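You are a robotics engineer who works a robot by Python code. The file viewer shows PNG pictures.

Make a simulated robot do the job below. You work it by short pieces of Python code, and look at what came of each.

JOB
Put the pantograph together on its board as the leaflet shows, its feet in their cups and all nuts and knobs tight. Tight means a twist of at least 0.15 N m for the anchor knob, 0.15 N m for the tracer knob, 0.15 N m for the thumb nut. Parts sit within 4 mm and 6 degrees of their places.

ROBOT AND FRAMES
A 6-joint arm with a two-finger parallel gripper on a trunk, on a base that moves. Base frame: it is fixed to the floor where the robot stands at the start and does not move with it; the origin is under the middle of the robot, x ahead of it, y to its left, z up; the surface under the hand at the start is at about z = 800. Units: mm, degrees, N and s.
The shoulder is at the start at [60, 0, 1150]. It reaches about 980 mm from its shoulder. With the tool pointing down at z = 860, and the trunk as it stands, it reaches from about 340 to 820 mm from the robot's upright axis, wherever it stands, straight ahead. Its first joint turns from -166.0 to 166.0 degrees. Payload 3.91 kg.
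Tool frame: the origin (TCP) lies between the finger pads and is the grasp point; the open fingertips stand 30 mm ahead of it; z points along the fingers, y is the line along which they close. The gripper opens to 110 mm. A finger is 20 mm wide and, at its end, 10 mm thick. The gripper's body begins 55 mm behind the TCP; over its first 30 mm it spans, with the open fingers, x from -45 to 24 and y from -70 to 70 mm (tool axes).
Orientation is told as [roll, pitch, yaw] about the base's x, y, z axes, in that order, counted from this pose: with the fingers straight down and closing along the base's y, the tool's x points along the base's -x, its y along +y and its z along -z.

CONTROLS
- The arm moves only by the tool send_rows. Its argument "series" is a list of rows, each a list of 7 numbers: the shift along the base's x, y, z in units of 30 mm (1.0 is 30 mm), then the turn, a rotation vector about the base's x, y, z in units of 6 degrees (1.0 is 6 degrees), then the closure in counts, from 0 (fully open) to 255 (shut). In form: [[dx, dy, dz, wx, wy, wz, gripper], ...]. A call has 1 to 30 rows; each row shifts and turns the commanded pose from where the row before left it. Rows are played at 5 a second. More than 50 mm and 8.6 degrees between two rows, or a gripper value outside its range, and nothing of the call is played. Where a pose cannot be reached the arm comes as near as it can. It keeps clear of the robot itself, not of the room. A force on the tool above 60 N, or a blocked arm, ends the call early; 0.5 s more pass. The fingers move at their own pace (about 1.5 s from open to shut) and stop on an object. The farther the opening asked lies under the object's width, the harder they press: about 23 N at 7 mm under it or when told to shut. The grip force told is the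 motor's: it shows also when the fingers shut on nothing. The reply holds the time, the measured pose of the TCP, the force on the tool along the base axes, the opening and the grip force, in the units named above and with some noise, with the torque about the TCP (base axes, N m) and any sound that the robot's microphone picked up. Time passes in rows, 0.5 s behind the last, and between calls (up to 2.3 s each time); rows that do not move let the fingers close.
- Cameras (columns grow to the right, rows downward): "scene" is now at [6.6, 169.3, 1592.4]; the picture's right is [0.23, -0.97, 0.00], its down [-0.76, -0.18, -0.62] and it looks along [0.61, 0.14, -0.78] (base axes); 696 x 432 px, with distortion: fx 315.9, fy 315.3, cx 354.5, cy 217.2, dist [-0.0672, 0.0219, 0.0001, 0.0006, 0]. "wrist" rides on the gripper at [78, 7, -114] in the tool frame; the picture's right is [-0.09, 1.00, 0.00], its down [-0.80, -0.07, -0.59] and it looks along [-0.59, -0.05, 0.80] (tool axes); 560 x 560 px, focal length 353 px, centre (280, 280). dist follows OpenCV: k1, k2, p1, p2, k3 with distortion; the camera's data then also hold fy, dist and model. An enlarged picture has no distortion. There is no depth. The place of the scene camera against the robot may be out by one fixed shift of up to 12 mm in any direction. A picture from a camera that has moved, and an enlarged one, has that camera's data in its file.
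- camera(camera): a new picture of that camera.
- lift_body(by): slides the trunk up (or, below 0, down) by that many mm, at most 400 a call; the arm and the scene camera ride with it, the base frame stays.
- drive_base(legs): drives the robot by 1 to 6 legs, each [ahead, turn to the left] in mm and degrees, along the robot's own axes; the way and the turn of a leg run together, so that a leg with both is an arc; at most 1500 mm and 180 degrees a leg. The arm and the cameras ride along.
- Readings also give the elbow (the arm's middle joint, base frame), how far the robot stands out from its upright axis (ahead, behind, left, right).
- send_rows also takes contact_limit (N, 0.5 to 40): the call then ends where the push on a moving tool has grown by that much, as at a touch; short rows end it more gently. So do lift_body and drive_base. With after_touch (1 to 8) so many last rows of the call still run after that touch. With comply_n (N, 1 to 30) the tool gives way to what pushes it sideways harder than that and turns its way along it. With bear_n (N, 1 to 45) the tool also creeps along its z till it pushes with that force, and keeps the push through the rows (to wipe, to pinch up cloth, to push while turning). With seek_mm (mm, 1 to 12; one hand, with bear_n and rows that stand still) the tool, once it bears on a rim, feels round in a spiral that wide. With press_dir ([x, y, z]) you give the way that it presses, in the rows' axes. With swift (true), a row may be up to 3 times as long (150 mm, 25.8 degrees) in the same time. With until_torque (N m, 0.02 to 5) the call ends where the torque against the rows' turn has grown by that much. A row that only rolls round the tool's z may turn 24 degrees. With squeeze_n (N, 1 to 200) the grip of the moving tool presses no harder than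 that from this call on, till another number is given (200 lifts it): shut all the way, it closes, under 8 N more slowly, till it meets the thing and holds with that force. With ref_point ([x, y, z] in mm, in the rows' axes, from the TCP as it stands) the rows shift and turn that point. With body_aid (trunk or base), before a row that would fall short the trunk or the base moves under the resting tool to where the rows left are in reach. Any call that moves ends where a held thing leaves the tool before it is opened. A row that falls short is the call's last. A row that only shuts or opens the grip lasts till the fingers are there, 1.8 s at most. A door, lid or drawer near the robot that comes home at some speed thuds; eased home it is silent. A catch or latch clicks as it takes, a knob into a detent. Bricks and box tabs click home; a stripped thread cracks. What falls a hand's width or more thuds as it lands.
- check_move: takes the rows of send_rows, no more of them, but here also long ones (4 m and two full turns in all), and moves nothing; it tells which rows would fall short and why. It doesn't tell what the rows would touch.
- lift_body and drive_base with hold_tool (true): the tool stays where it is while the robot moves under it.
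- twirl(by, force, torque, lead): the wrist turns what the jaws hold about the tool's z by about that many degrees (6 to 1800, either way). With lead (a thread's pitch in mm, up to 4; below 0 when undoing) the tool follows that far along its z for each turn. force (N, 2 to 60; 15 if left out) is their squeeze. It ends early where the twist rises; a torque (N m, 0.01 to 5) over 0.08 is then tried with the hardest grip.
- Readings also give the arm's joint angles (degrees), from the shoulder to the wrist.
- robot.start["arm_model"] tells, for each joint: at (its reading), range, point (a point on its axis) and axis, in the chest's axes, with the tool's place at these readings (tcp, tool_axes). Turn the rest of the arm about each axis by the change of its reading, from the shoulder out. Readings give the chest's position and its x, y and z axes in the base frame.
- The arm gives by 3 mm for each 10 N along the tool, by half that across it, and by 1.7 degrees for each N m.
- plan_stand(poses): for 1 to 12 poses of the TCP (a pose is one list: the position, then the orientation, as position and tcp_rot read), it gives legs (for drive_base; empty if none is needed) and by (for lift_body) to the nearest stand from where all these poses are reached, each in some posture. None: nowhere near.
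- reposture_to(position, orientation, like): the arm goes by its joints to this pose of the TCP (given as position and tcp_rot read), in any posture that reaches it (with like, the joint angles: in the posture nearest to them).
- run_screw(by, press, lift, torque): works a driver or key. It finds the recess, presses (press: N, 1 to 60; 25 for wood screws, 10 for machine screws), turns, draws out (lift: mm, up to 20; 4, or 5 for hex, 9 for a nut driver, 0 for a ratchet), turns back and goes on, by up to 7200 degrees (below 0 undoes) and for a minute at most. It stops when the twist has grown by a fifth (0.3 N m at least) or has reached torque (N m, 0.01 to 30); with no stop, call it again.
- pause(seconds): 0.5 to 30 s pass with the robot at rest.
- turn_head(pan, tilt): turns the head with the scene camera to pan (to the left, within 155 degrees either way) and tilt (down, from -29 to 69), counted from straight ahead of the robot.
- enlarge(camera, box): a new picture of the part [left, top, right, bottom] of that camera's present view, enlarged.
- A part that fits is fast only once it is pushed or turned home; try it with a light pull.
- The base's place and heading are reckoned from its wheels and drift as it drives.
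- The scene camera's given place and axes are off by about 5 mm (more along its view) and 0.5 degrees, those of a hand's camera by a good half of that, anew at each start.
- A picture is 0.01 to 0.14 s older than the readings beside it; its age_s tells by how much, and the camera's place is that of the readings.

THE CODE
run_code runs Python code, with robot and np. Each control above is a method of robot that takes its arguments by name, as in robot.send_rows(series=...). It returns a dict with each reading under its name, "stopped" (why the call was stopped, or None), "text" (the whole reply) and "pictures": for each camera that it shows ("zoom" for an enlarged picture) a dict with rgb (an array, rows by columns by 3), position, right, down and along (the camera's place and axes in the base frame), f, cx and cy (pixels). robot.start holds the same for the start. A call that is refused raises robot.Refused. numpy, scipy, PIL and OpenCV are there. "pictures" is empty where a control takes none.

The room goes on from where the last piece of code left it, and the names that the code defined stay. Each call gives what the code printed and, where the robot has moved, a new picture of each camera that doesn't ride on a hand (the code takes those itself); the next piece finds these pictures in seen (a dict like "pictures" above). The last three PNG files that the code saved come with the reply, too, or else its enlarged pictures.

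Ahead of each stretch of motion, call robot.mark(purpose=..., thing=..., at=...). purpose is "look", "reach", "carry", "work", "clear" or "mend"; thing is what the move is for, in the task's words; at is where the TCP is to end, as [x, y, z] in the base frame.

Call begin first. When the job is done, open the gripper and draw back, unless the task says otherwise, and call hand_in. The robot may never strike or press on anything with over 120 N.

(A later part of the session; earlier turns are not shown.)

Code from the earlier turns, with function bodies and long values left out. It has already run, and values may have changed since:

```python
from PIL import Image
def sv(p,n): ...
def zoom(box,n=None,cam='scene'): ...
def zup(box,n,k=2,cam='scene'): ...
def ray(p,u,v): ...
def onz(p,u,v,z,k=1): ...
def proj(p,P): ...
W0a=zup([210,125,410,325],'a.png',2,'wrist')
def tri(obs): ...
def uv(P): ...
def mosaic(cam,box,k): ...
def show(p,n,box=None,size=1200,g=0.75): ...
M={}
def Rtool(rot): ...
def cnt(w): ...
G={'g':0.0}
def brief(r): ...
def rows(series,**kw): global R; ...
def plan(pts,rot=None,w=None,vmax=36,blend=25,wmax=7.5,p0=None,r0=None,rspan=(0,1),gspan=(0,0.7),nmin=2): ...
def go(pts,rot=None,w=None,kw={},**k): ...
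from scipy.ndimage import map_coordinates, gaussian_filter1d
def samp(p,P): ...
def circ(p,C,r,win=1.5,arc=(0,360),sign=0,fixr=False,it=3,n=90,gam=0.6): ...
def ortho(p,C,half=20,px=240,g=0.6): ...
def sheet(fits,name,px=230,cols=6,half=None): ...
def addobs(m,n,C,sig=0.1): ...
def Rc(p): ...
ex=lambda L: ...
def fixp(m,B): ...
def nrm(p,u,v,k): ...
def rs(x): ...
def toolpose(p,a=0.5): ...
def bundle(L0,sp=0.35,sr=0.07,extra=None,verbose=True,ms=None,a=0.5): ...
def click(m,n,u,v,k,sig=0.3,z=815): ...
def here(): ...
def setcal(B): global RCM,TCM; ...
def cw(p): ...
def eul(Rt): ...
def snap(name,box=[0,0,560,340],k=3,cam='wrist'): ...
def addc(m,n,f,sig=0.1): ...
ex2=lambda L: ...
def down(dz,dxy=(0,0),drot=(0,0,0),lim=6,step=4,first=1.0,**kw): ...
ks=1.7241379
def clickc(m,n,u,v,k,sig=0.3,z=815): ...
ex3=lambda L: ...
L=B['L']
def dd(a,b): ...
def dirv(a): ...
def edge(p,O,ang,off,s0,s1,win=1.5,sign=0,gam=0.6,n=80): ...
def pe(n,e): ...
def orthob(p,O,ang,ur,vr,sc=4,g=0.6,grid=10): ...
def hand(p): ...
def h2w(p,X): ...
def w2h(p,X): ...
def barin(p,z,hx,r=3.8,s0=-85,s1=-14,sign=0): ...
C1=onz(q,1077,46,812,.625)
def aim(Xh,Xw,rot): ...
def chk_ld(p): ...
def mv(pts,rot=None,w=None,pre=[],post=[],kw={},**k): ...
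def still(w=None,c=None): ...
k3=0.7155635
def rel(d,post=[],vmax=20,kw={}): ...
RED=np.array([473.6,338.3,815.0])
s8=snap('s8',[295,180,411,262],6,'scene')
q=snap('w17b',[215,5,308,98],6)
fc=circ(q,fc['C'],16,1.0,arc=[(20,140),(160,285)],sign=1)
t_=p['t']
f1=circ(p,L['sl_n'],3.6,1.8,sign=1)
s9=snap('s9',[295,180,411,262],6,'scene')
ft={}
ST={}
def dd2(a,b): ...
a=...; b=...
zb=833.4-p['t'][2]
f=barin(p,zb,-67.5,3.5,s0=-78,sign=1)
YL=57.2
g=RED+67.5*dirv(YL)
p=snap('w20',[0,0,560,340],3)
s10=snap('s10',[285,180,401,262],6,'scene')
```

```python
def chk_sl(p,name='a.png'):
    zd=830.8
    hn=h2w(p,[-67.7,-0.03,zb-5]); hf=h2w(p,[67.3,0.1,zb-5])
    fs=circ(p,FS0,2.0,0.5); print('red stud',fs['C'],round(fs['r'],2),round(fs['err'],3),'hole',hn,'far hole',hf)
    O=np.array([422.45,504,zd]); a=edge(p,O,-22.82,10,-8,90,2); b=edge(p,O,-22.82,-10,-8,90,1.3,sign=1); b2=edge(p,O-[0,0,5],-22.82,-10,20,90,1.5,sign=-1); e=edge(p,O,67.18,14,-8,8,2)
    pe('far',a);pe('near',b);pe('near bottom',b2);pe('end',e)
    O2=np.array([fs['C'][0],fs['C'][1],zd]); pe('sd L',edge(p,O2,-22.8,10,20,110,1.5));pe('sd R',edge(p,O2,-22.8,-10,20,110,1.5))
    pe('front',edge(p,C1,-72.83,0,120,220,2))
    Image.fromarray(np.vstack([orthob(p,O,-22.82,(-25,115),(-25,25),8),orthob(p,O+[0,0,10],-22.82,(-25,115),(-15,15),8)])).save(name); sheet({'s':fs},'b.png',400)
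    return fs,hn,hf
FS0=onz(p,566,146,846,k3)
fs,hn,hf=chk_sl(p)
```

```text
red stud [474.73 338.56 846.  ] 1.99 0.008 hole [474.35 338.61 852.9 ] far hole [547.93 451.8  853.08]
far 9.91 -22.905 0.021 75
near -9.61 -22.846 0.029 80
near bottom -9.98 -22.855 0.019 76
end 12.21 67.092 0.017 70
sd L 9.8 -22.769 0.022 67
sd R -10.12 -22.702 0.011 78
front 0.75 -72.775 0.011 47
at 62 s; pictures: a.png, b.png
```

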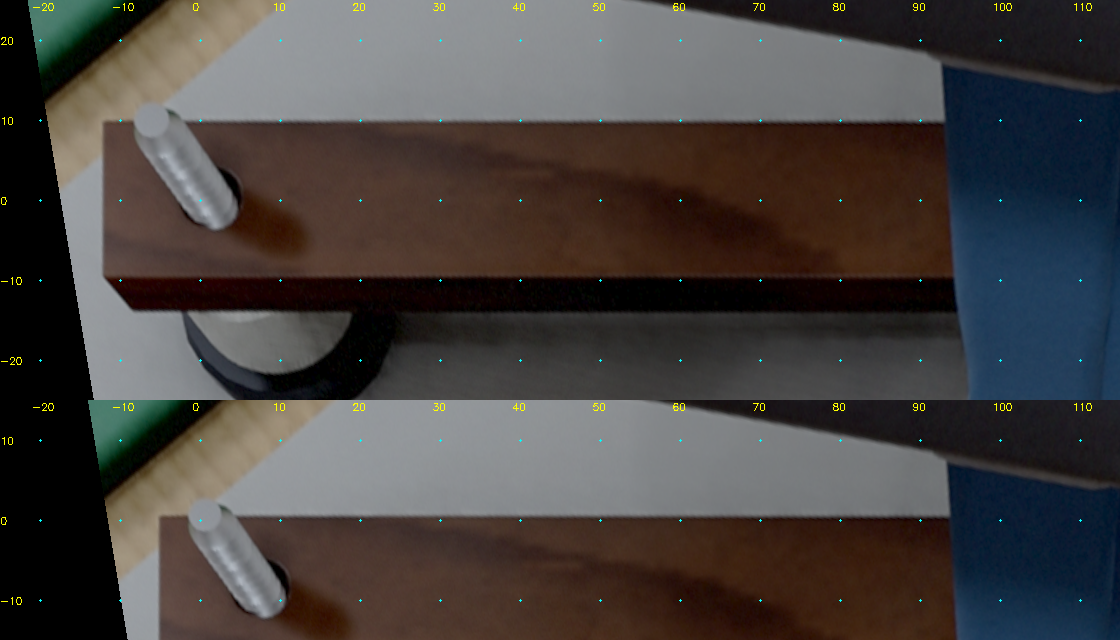

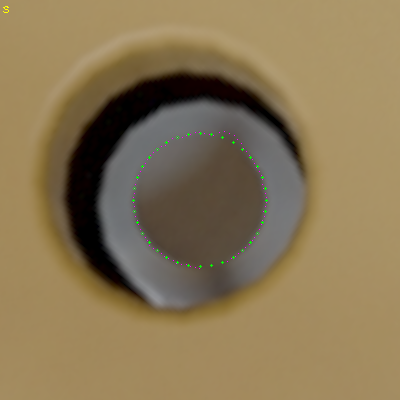

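```python
down(22.8,(0.39,-0.44),lim=3,step=2.5,first=1.0)
p=snap('w21',[0,0,560,340],3); print(show(p,'b.png'))
s11=snap('s11',[285,180,401,262],6,'scene'); print(show(s11,'c.png'))
```

```text
t 64.6 pos [511.4, 395.6, 858.5] rot [0.1, -0.3, 57.0] F [-0.4, -0.1, 1.2] M [0.05, -0.05, -0.01] w 19.0 gf 23.2 stop stopped in row 10: the force on the tool changed by as much as was asked; the commanded pose now lies on the row's line, as far along as the tool got
    joints allow a turn about the tool's z of: [210.0, -130.0]
    stopped in row 10: the force on the tool changed by as much as was asked; the commanded pose now lies on the row's line, as far along as the tool got
w21 tool [511.58, 395.01, 858.24] [0.03, -0.25, 56.99] cam-tcp [0.36, -1.18, -0.52] [-0.15, 0.1, -0.03]
0.7155635062611807
1.7241379310344827
at 65 s; pictures: scene, b.png, c.png
```

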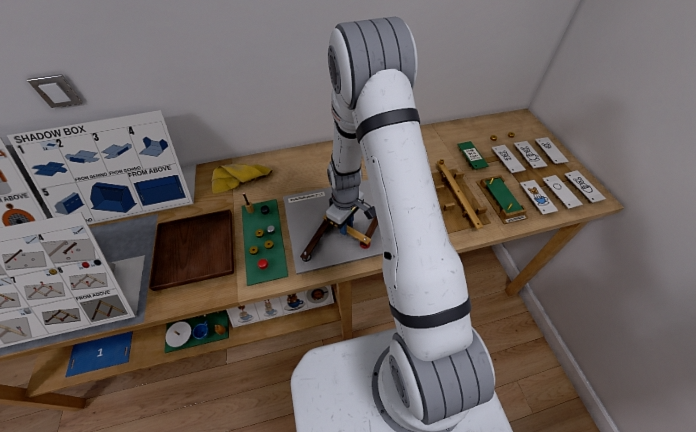

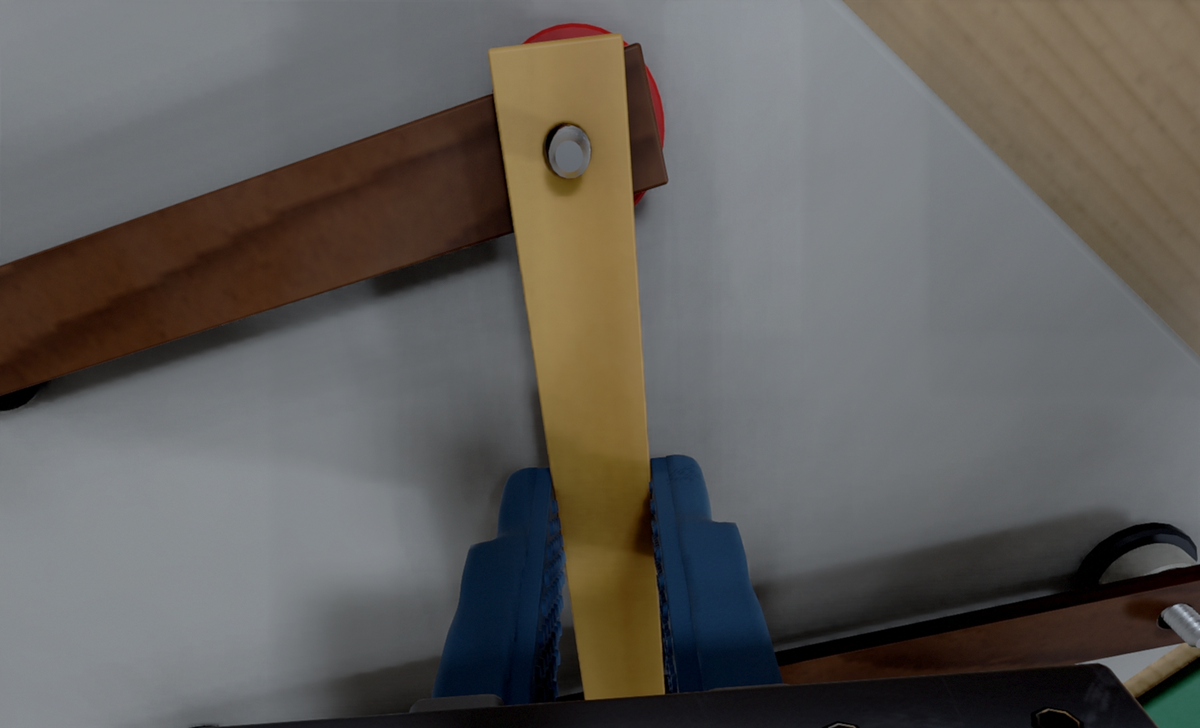

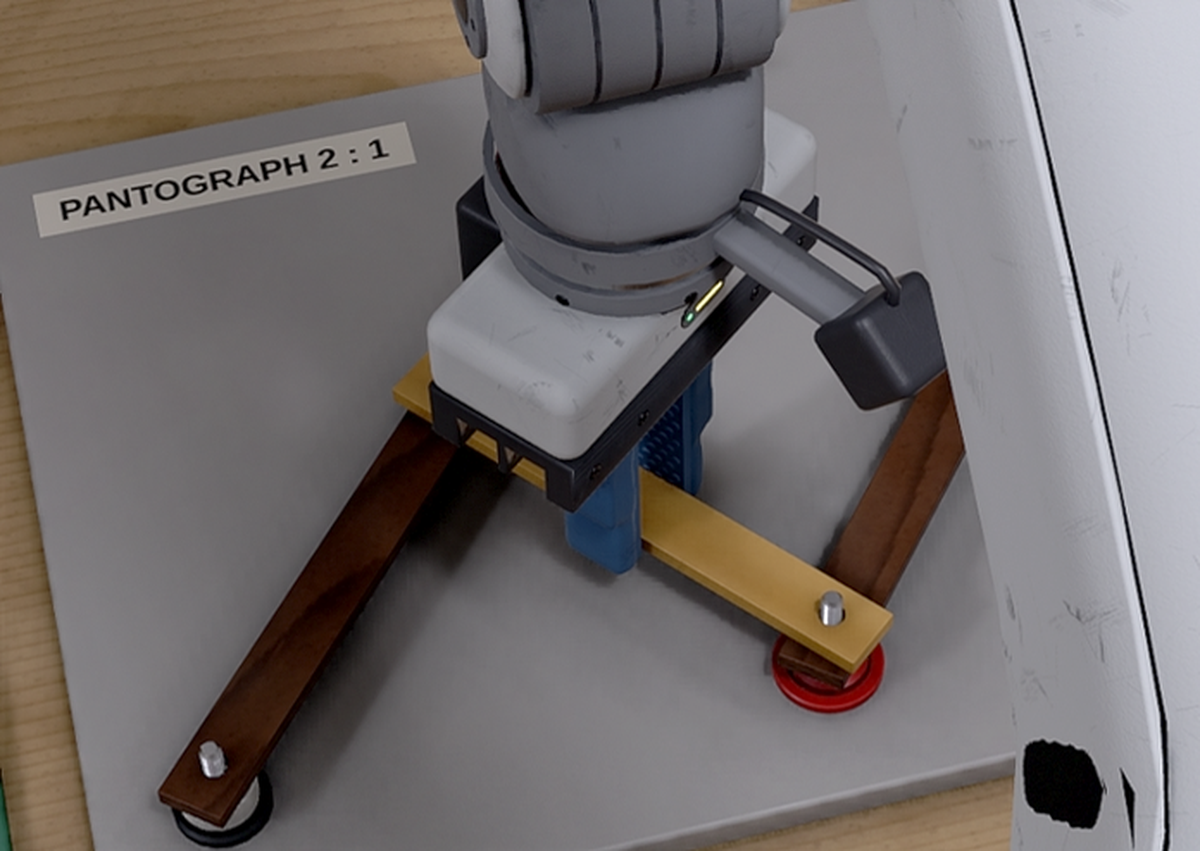

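```python
g=L['ll_hole']+76*dirv(17.2); g[2]=855
t_=p['t']
robot.mark(purpose='clear',thing='short light bar',at=[t_[0],t_[1],912])
rows(still(30))
robot.mark(purpose='reach',thing='long light bar',at=g.tolist())
mv([[t_[0],t_[1],915],[g[0],g[1],915],g+[0,0,25]],[0,0,17.2],rspan=(0.15,0.85),vmax=36,blend=25)
p=snap('w22',[140,0,420,340],3)
f1=circ(p,L['ll_hole'],3.5,2.2); print(f1['C'],f1['r'],f1['err'])
a=edge(p,f1['C'],17.2,-10,-8,125); b=edge(p,f1['C'],17.2,10,-8,125); pe('R',a); pe('L',b)
g=f1['C']+76*dirv(17.2); g[2]=855.5; print(g-p['t'])
s12=snap('s12',[295,180,411,262],6,'scene'); print(show(s12,'b.png')); show(p,'a.png',size=900)
ft={n:dict(p=s12,C=C,r=3.0) for n,C in dict(red=np.array([473.6,338.2,845.6]),mid=np.array([546.8,451.7,845.6]),end=np.array([671.2,399.3,845.6]),right=np.array([598.1,285.85,845.6])).items()}
sheet(ft,'c.png',320,half=8)
```

```text
t 65.4 pos [512.0, 394.7, 859.1] rot [0.0, -0.2, 57.4] F [0.5, -0.1, 0.4] M [0.01, 0.02, -0.03] w 30.0 gf 0.0 stop None
    mean force: [-0.47, 0.22, 0.36]
    joints allow a turn about the tool's z of: [210.0, -130.0]
t 69.0 pos [619.0, 23.5, 879.5] rot [0.2, 0.0, 17.6] F [-0.1, 0.8, -0.9] M [0.04, 0.03, 0.03] w 30.0 gf 0.0 stop None
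    joints allow a turn about the tool's z of: [210.0, -130.0]
w22 tool [618.42, 23.26, 879.77] [0.21, 0.01, 17.46] cam-tcp [-1.17, -0.47, 0.54] [0.01, 0.03, -0.28]
[546.36  -0.37 833.39] 3.6032528598627156 0.01048966232105042
R -9.98 17.225 0.027 74
L 9.98 17.304 0.02 80
[  0.55  -1.16 -24.27]
1.7241379310344827
at 69 s; pictures: scene, b.png, a.png, c.png
```

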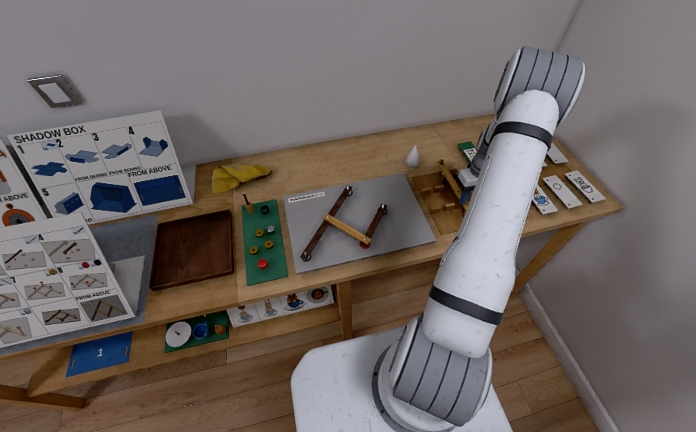

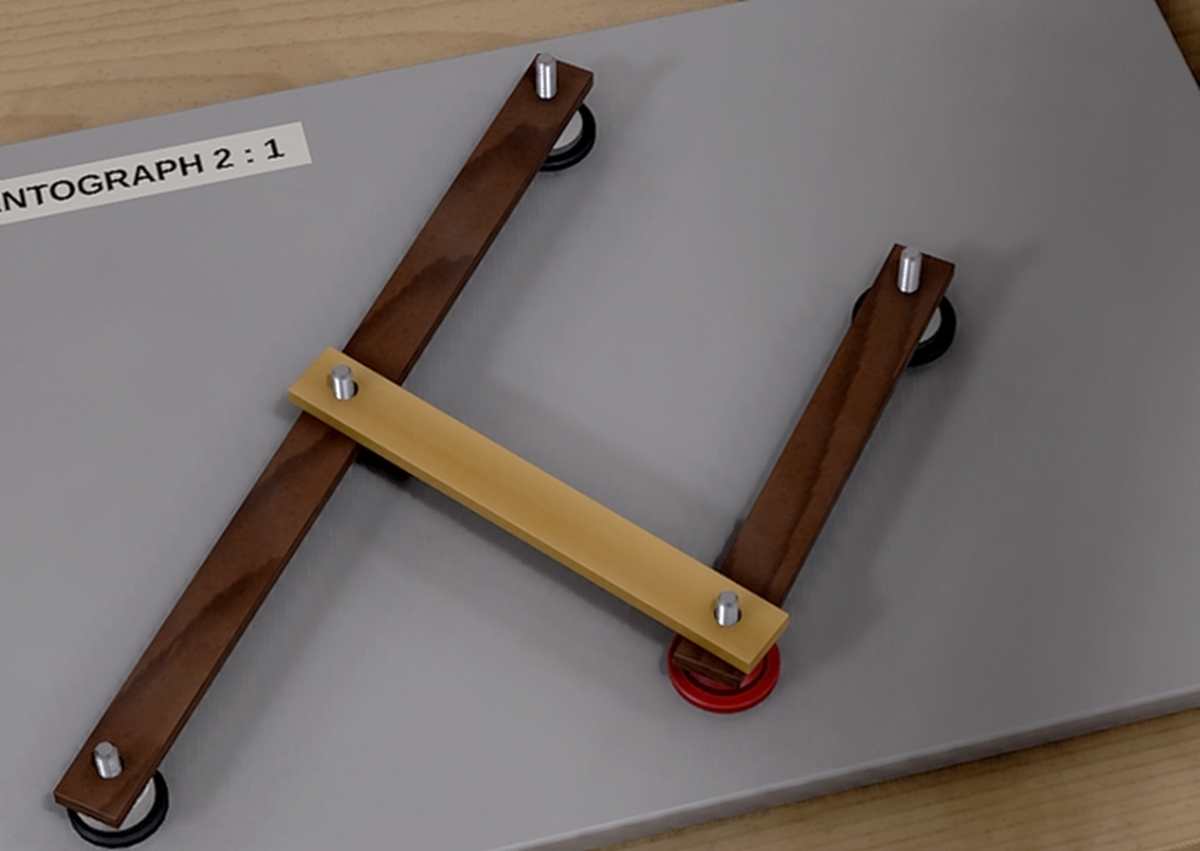

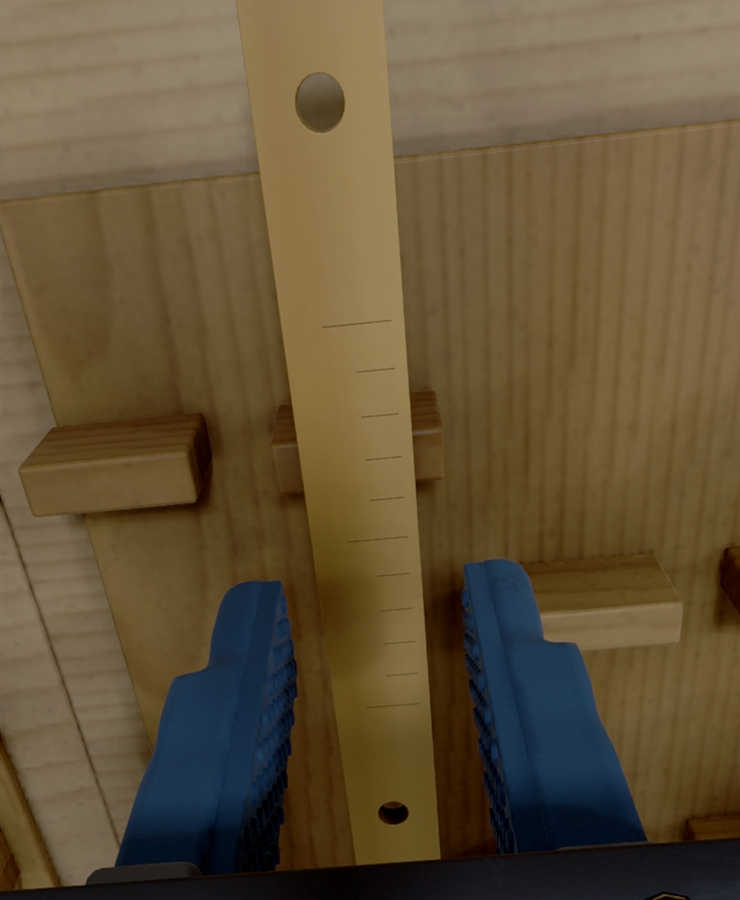

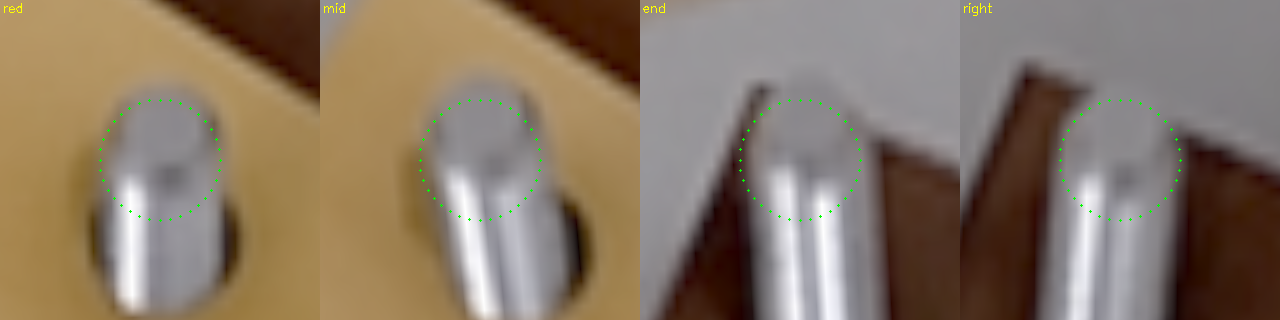

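```python
rel(g-p['t'],post=still(c=255))
p=snap('w23',[140,0,420,280],4); ROTG=eul(p['Rt']); zb=833.4-p['t'][2]; f=barin(p,zb,-76,3.6,s0=-85)
print('cone',tri([(s12,*proj(s12,onz(cw(dict(seen['scene'],cam='scene')),412,157,820)),1),(cw(dict(W0a,cam='wrist',tcp=np.array(robot.start['position']),rot=np.zeros(3))),975,1040,2)]))
END=np.array([671.4,398.9,846.4]); YM=-123.0; g=END+76*dirv(YM); g[2]=884
robot.mark(purpose='carry',thing='long light bar',at=[g[0],g[1],858])
pts=[[p['t'][0],p['t'][1],935],[g[0],g[1],935],g]
s=plan(pts,[0,0,YM],rspan=(0.1,0.9),vmax=32,blend=30,wmax=8.3,r0=G['rot']); print(len(s),robot.check_move(series=s)['text'])
```

```text
t 70.6 pos [619.0, 23.0, 854.4] rot [0.2, 0.0, 17.6] F [1.4, 0.0, 0.8] M [0.02, -0.01, 0.0] w 19.0 gf 22.5 stop None
    joints allow a turn about the tool's z of: [210.0, -130.0]
w23 tool [619.29, 22.18, 854.56] [0.22, 0.02, 17.49] cam-tcp [0.59, -1.65, 0.33] [0.04, 0.03, -0.23]
R -10.0 -0.323 0.018 79
L 10.05 -0.19 0.016 80
width at grip 20.057 at hole 19.881 yaw -0.257 mid 0.024
hole [-76.44   0.36 -21.16] 3.613 0.001
cone (array([839.71, 175.1 , 815.24]), [6.8, 6.8])
24 every row is in reach
at 71 s; pictures: scene, 294_zoom.png, 295_zoom.png, 296_zoom.png
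```

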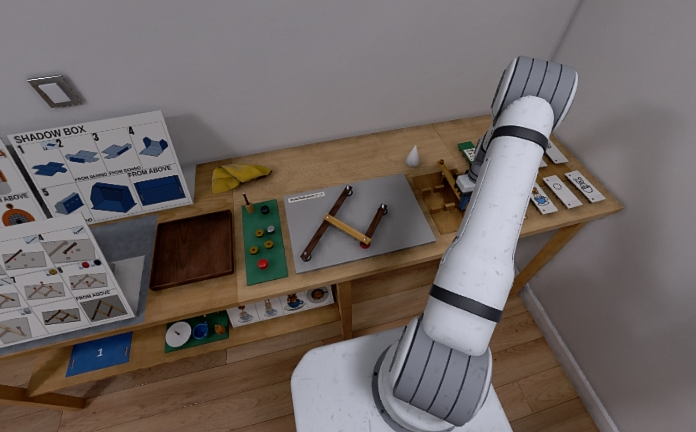

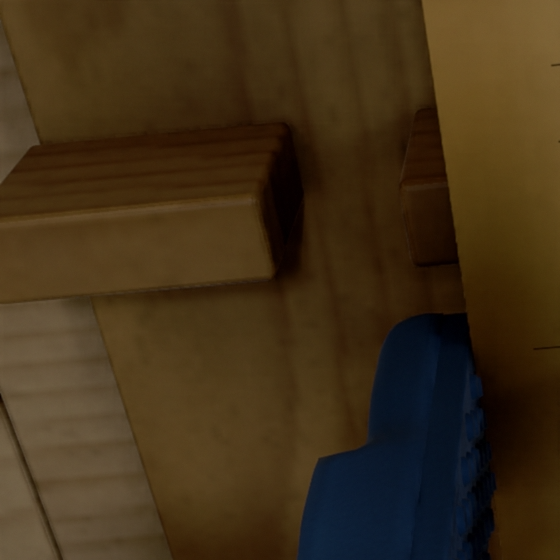

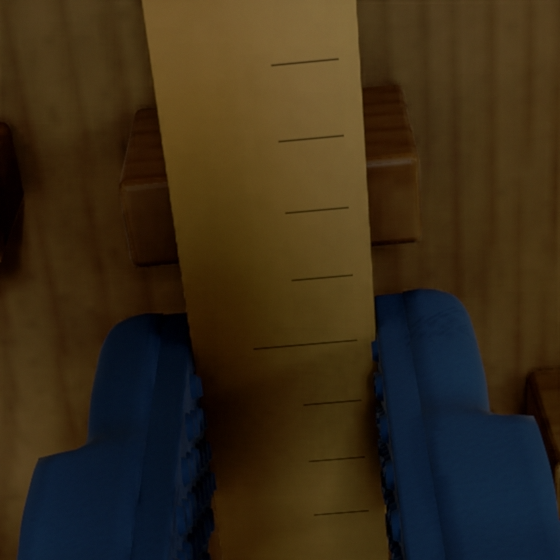

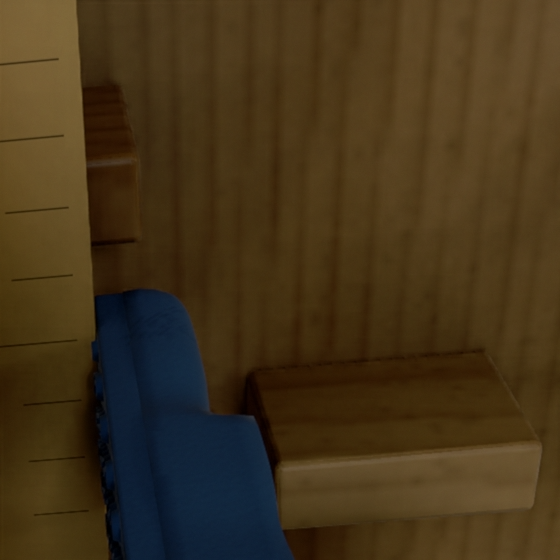

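```python
mv(pts,[0,0,YM],rspan=(0.1,0.9),vmax=32,blend=30,wmax=8.3)
p=snap('w24',[0,0,560,340],3); print(show(p,'b.png'))
f=barin(p,zb,-76.4,3.6,s0=-85)
s13=snap('s13',[305,170,421,262],6,'scene'); print(show(s13,'c.png'))
```

```text
t 75.8 pos [631.5, 336.4, 885.1] rot [0.2, -0.2, -122.6] F [0.5, 0.1, -1.0] M [-0.01, -0.01, 0.01] w 19.0 gf 23.1 stop None
    joints allow a turn about the tool's z of: [40.0, -300.0]
w24 tool [630.43, 335.52, 885.2] [0.22, -0.11, -122.61] cam-tcp [-2.13, -1.77, 0.2] [0.05, 0.18, -0.02]
0.7155635062611807
R -9.77 0.025 0.042 80
L 9.9 -0.301 0.021 80
width at grip 19.668 at hole 20.103 yaw -0.138 mid 0.065
hole [-76.57   0.28 -21.16] 3.177 0.083
1.7241379310344827
at 76 s; pictures: scene, b.png, c.png
```

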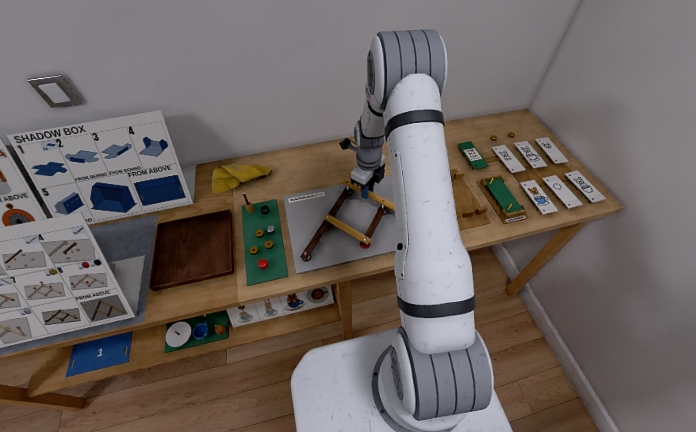

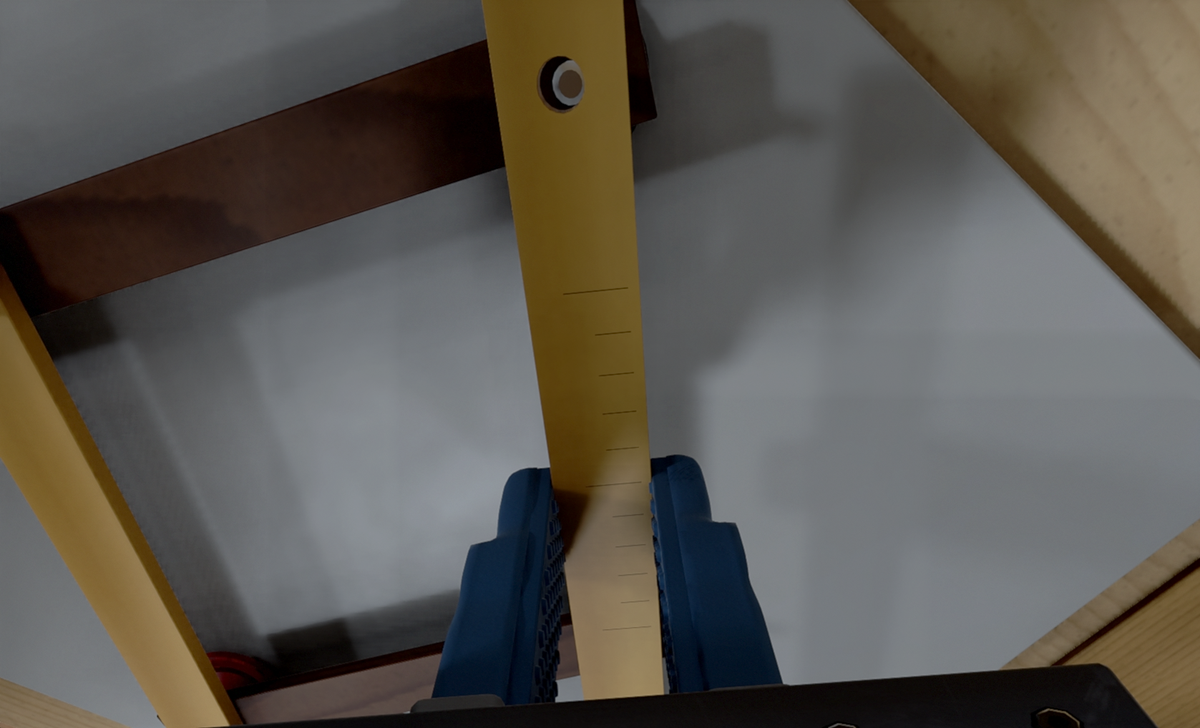

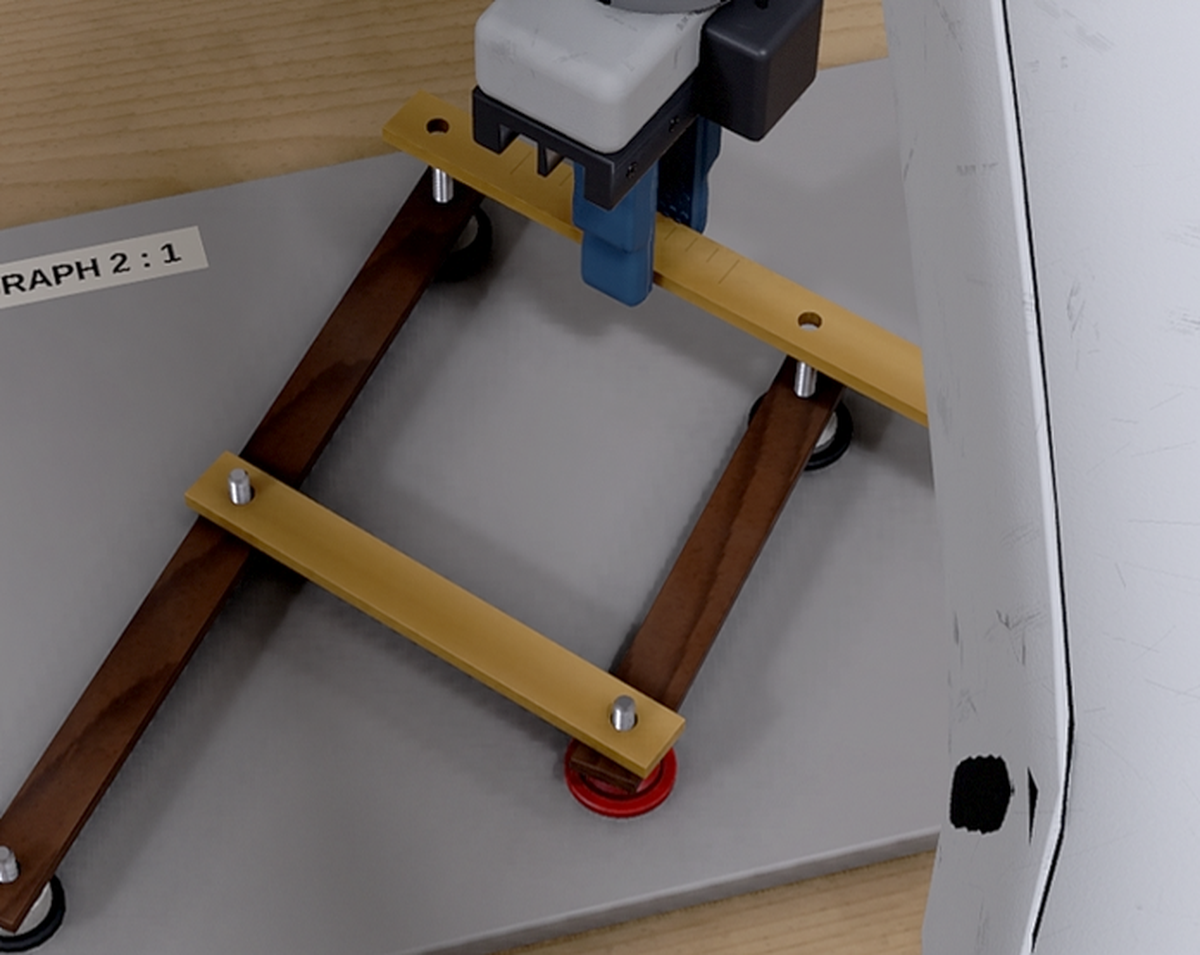

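```python
for m in ('w23','w24'):
    h=hand(M[m]); xs=np.arange(-55,35,0.02); I=np.mean([samp(h,np.stack([xs,0*xs+y,0*xs+zb],1)).sum(1) for y in np.arange(2.5,7,0.25)],0)
    d=gaussian_filter1d(I,8)-gaussian_filter1d(I,60)
    print(m,[round(float(xs[np.abs(xs-x)<2][np.nanargmin(np.nan_to_num(d[np.abs(xs-x)<2]))]),2) for x in -76.44+30+7.5*np.arange(11)])
    pe('R',edge(h,[0,0,zb],0,-10,-50,-14,1)); pe('L',edge(h,[0,0,zb],0,10,-50,-14,1))
fs=circ(p,onz(p,569,83,846.4,k3),2.0,0.5); hn=h2w(p,[-76.44,0.28,zb-5]); hf=h2w(p,[58.56,-0.1,zb-5]); print('stud',fs['C'],fs['r'],'holes',hn,hf)
O=fs['C']*[1,1,0]+[0,0,831.3]
pe('ld L',edge(p,O,-22.82,10,-110,-20));pe('ld R',edge(p,O,-22.82,-10,-110,-20))
O2=O+135*dirv(-122.8); pe('sd L bottom',edge(p,O2-[0,0,5],-22.8,10,-105,-55,1.5)); pe('sd L top',edge(p,O2,-22.8,10,-105,-55,1.5))
pe('back',edge(p,C1+290*dirv(17.2),-72.8,0,260,370,5))
ft={'s':fs}
for n,c in dict(e=(437,126),m=(810,320)).items():
    ft[n]=circ(s13,onz(s13,*c,864,ks),3.5,0.8,sign=1); print(n,ft[n]['C'],ft[n]['r'])
print(dd2(ft['e']['C'],ft['m']['C']))
sheet(ft,'a.png',320)
```

```text
w23 [-46.44, -38.96, -31.48, -24.0, -16.52, -8.86, -1.4, 6.08, 13.56, 19.06, 26.56]
R -10.01 -0.336 0.018 80
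L 10.06 -0.187 0.016 80
w24 [-46.42, -38.92, -31.44, -23.96, -16.48, -8.84, -1.36, 6.12, 13.58, 21.06, 28.52]
R -9.86 -0.149 0.009 80
L 9.96 -0.192 0.013 80
stud [672.26 398.55 846.4 ] 1.981220394672093 holes [671.92 399.66 858.89] [598.85 286.15 859.15]
ld L 10.0 -22.879 0.012 80
ld R -9.86 -22.865 0.019 80
sd L bottom 10.73 -22.497 0.032 73
sd L top 10.22 -22.698 0.027 77
back -0.64 -72.798 0.006 73
e [670.91 399.86 864.  ] 3.253999191125967
m [598.04 286.61 864.  ] 3.4121080747631174
(np.float64(134.68), np.float64(-122.76))
at 76 s; pictures: a.png
```

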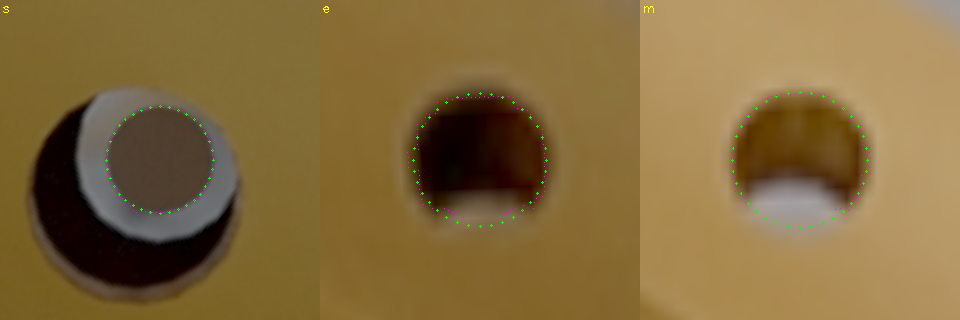

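```python
down(28.2,(0.33,-0.85),lim=3,step=2.8,first=1.5)
p=snap('w25',[140,0,420,340],3); print(show(p,'b.png',size=800))
s14=snap('s14',[305,170,421,262],6,'scene'); print(show(s14,'c.png'))
```

```text
t 78.8 pos [629.4, 333.7, 857.5] rot [-0.1, -0.1, -123.0] F [0.1, -0.7, 0.4] M [0.08, -0.05, 0.03] w 19.0 gf 23.4 stop stopped in row 11: the force on the tool changed by as much as was asked; the commanded pose now lies on the row's line, as far along as the tool got
    joints allow a turn about the tool's z of: [40.0, -300.0]
    stopped in row 11: the force on the tool changed by as much as was asked; the commanded pose now lies on the row's line, as far along as the tool got
w25 tool [629.71, 333.81, 857.9] [-0.02, -0.09, -122.98] cam-tcp [0.63, 0.21, 0.8] [0.17, 0.02, 0.04]
0.7858546168958742
1.7241379310344827
at 79 s; pictures: scene, b.png, c.png
```

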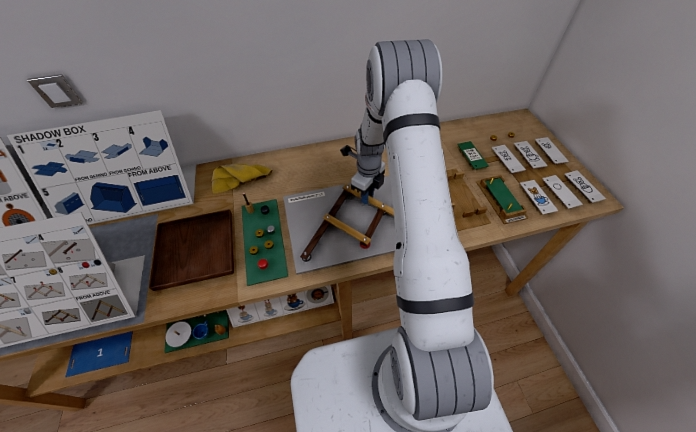

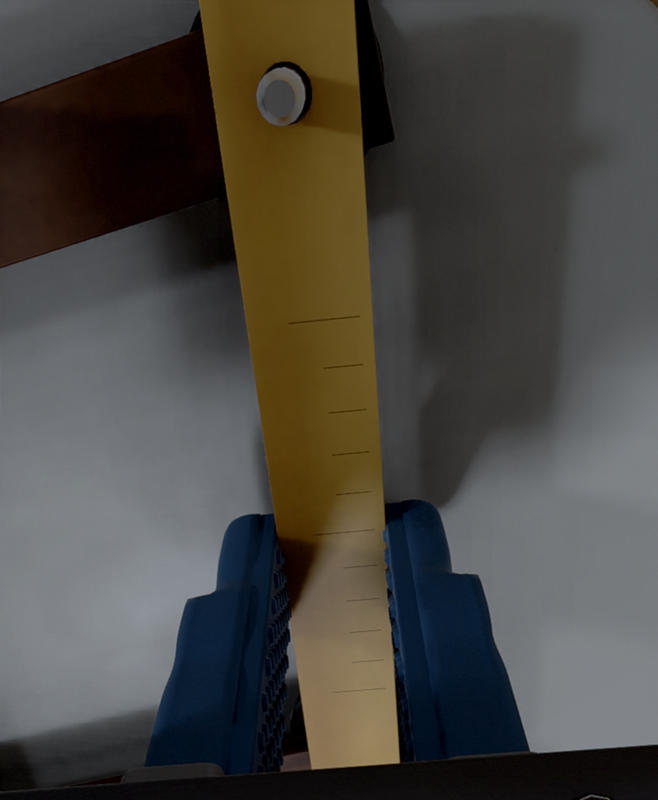

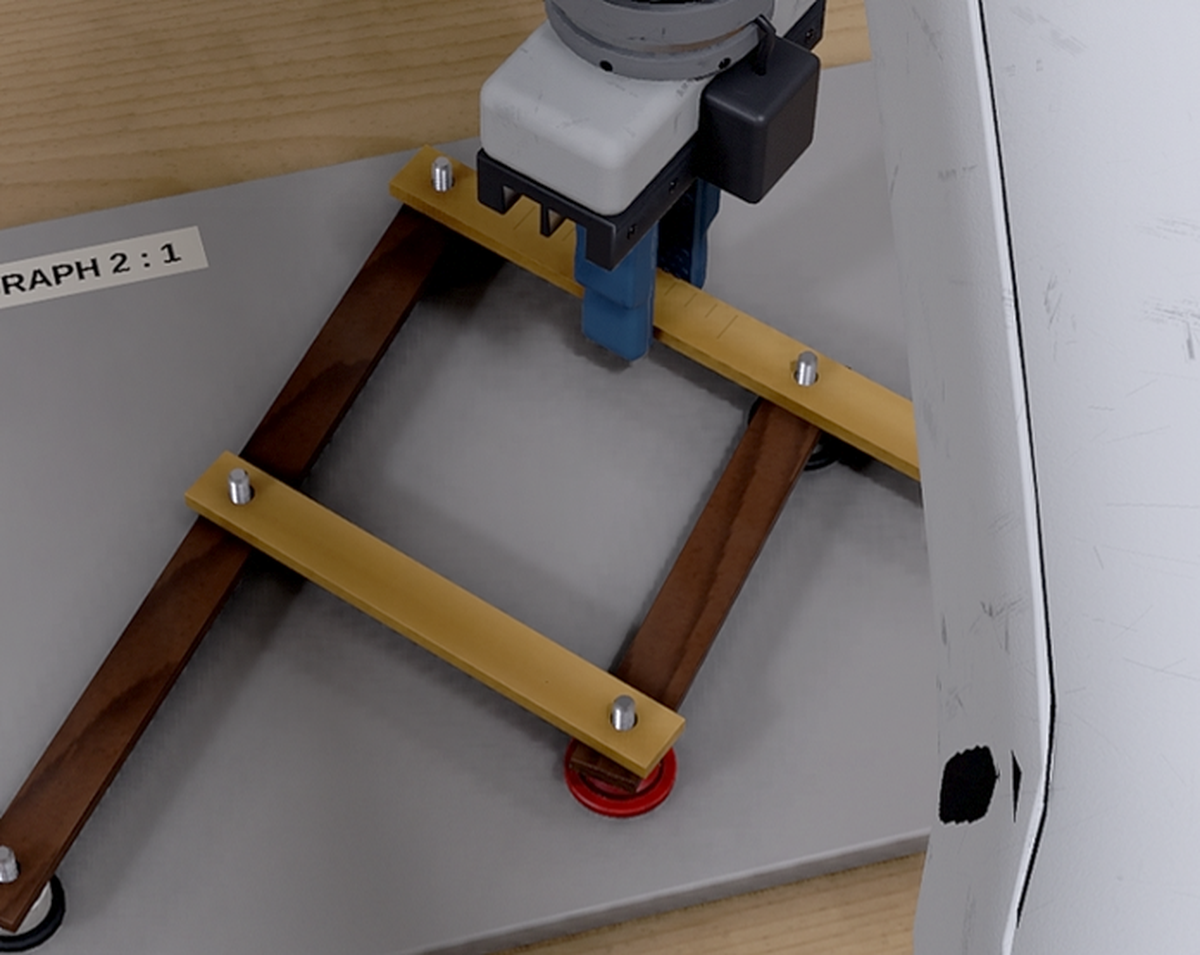

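```python
t_=p['t']; g=L['n1'].copy(); g[2]=838.5
robot.mark(purpose='clear',thing='long light bar',at=[t_[0],t_[1],912])
rows(still(35))
robot.mark(purpose='reach',thing='thumb nut',at=g.tolist())
mv([[t_[0],t_[1],930],[g[0],g[1],930],g+[0,0,32]],[0,0,-65],rspan=(0.15,0.85),vmax=34,blend=30)
p=snap('w26',[0,0,560,340],3); print(show(p,'a.png'))
f1=circ(p,L['n1'],3.4,2.0,sign=1); print(f1['C'],f1['r'],f1['err'])
s15=snap('s15',[320,180,436,262],6,'scene'); print(show(s15,'b.png'))
```

```text
t 79.3 pos [630.1, 334.9, 859.7] rot [-0.1, -0.1, -123.0] F [0.3, 0.3, 0.1] M [-0.01, 0.0, -0.03] w 34.8 gf 0.1 stop None
    mean force: [-0.03, -0.41, 0.15]
    joints allow a turn about the tool's z of: [40.0, -300.0]
t 83.1 pos [497.9, 656.1, 869.6] rot [0.1, 0.0, -65.0] F [-0.1, 0.3, -0.1] M [-0.02, -0.04, 0.02] w 34.8 gf 0.0 stop None
    joints allow a turn about the tool's z of: [60.0, -280.0]
w26 tool [497.07, 656.06, 869.48] [0.1, 0.01, -65.07] cam-tcp [-1.67, -0.08, -0.25] [-0.0, 0.03, -0.13]
0.7155635062611807
[498.05 656.02 818.21] 3.4006543276308627 0.04704285063944358
1.7241379310344827
at 83 s; pictures: scene, a.png, b.png
```

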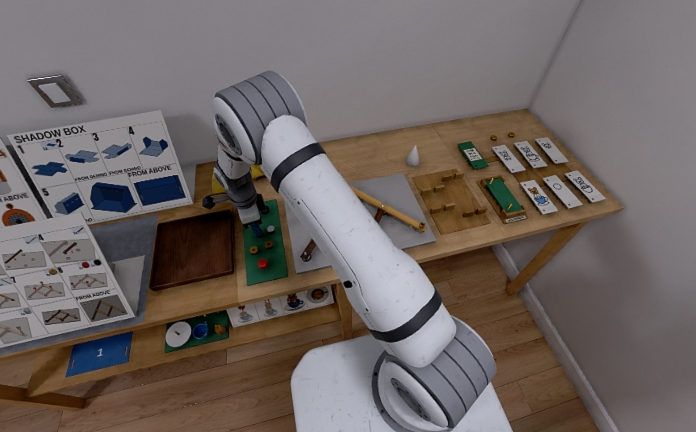

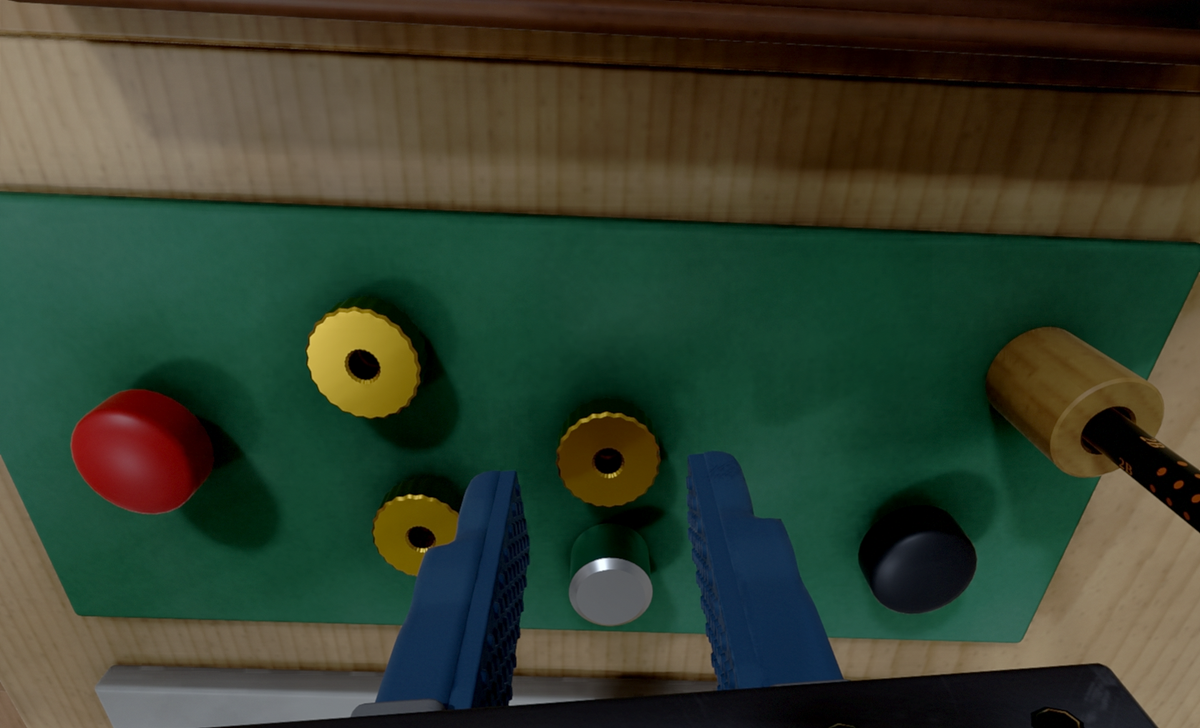

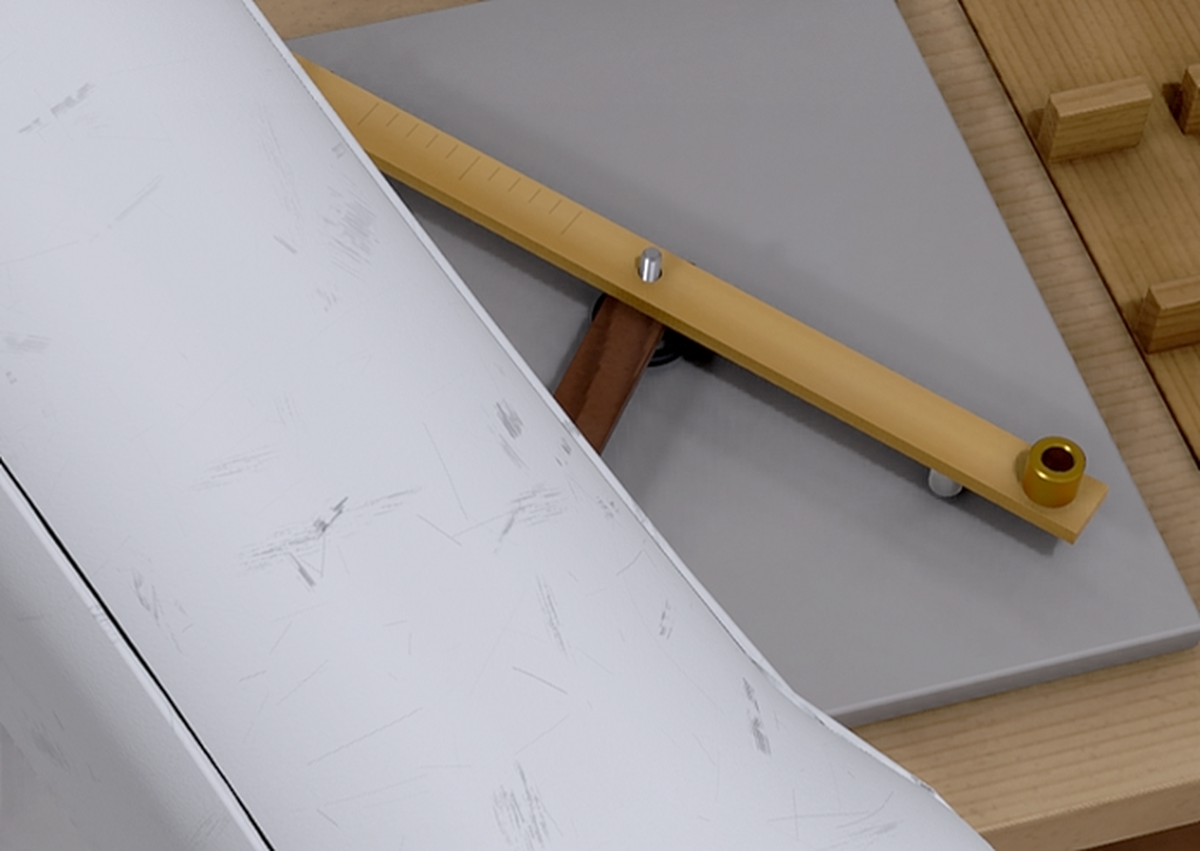

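```python
addc('w26','n1',f1); addc('w26','n2',circ(p,L['n2'],3.4,2.0,sign=1))
g=f1['C'].copy(); g[2]=839.0
rel(g-p['t'],post=still(c=255))
def nutin(p,zt):
    h=hand(p); fi=circ(h,[0,0,zt],3.4,1.5,sign=1); fi=circ(h,fi['C'],3.4,0.6,sign=1)
    fo=circ(h,fi['C']-[0,0,0],12.9,0.8,arc=(-65,65),fixr=True)
    print('nut in hand',fi['C'],round(fi['r'],2),fo['C']); return fi,fo
p=snap('w27',[210,160,350,300],4); zt=818.2-p['t'][2]; fi,fo=nutin(p,zt)
g=END.copy(); g[2]=846.5+33+38
robot.mark(purpose='carry',thing='thumb nut',at=[g[0],g[1],878])
mv([[p['t'][0],p['t'][1],900],[560,540,945],[g[0],g[1],945],g],[0,0,57],rspan=(0.25,0.92),vmax=32,blend=25,wmax=8.3)
p=snap('w28',[140,60,420,340],4); print(show(p,'b.png')); fi2,fo2=nutin(p,zt)
sheet(dict(a=fi,b=fo,c=fi2,d=fo2),'a.png',300)
```

```text
t 85.1 pos [496.1, 656.4, 840.1] rot [0.0, 0.0, -65.0] F [0.9, 0.3, -0.7] M [0.01, 0.02, 0.0] w 0.3 gf 18.3 stop None
    joints allow a turn about the tool's z of: [60.0, -280.0]
w27 tool [496.86, 655.55, 840.03] [-0.1, -0.05, -65.02] cam-tcp [1.52, -1.7, -0.15] [-0.2, -0.09, -0.04]
nut in hand [  0.44  -0.47 -21.83] 3.06 [  0.64  -0.24 -21.83]
t 90.7 pos [671.9, 399.5, 916.8] rot [0.2, -0.1, 57.2] F [-0.1, 0.5, 0.3] M [0.02, -0.01, 0.03] w 0.3 gf 18.0 stop None
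    joints allow a turn about the tool's z of: [210.0, -130.0]
w28 tool [671.92, 399.03, 916.73] [0.17, -0.08, 57.07] cam-tcp [0.04, -0.95, -0.13] [-0.06, 0.04, -0.27]
1.0714285714285714
nut in hand [  0.74   1.18 -21.83] 3.47 [  1.     0.4  -21.83]
at 91 s; pictures: scene, b.png, a.png
```

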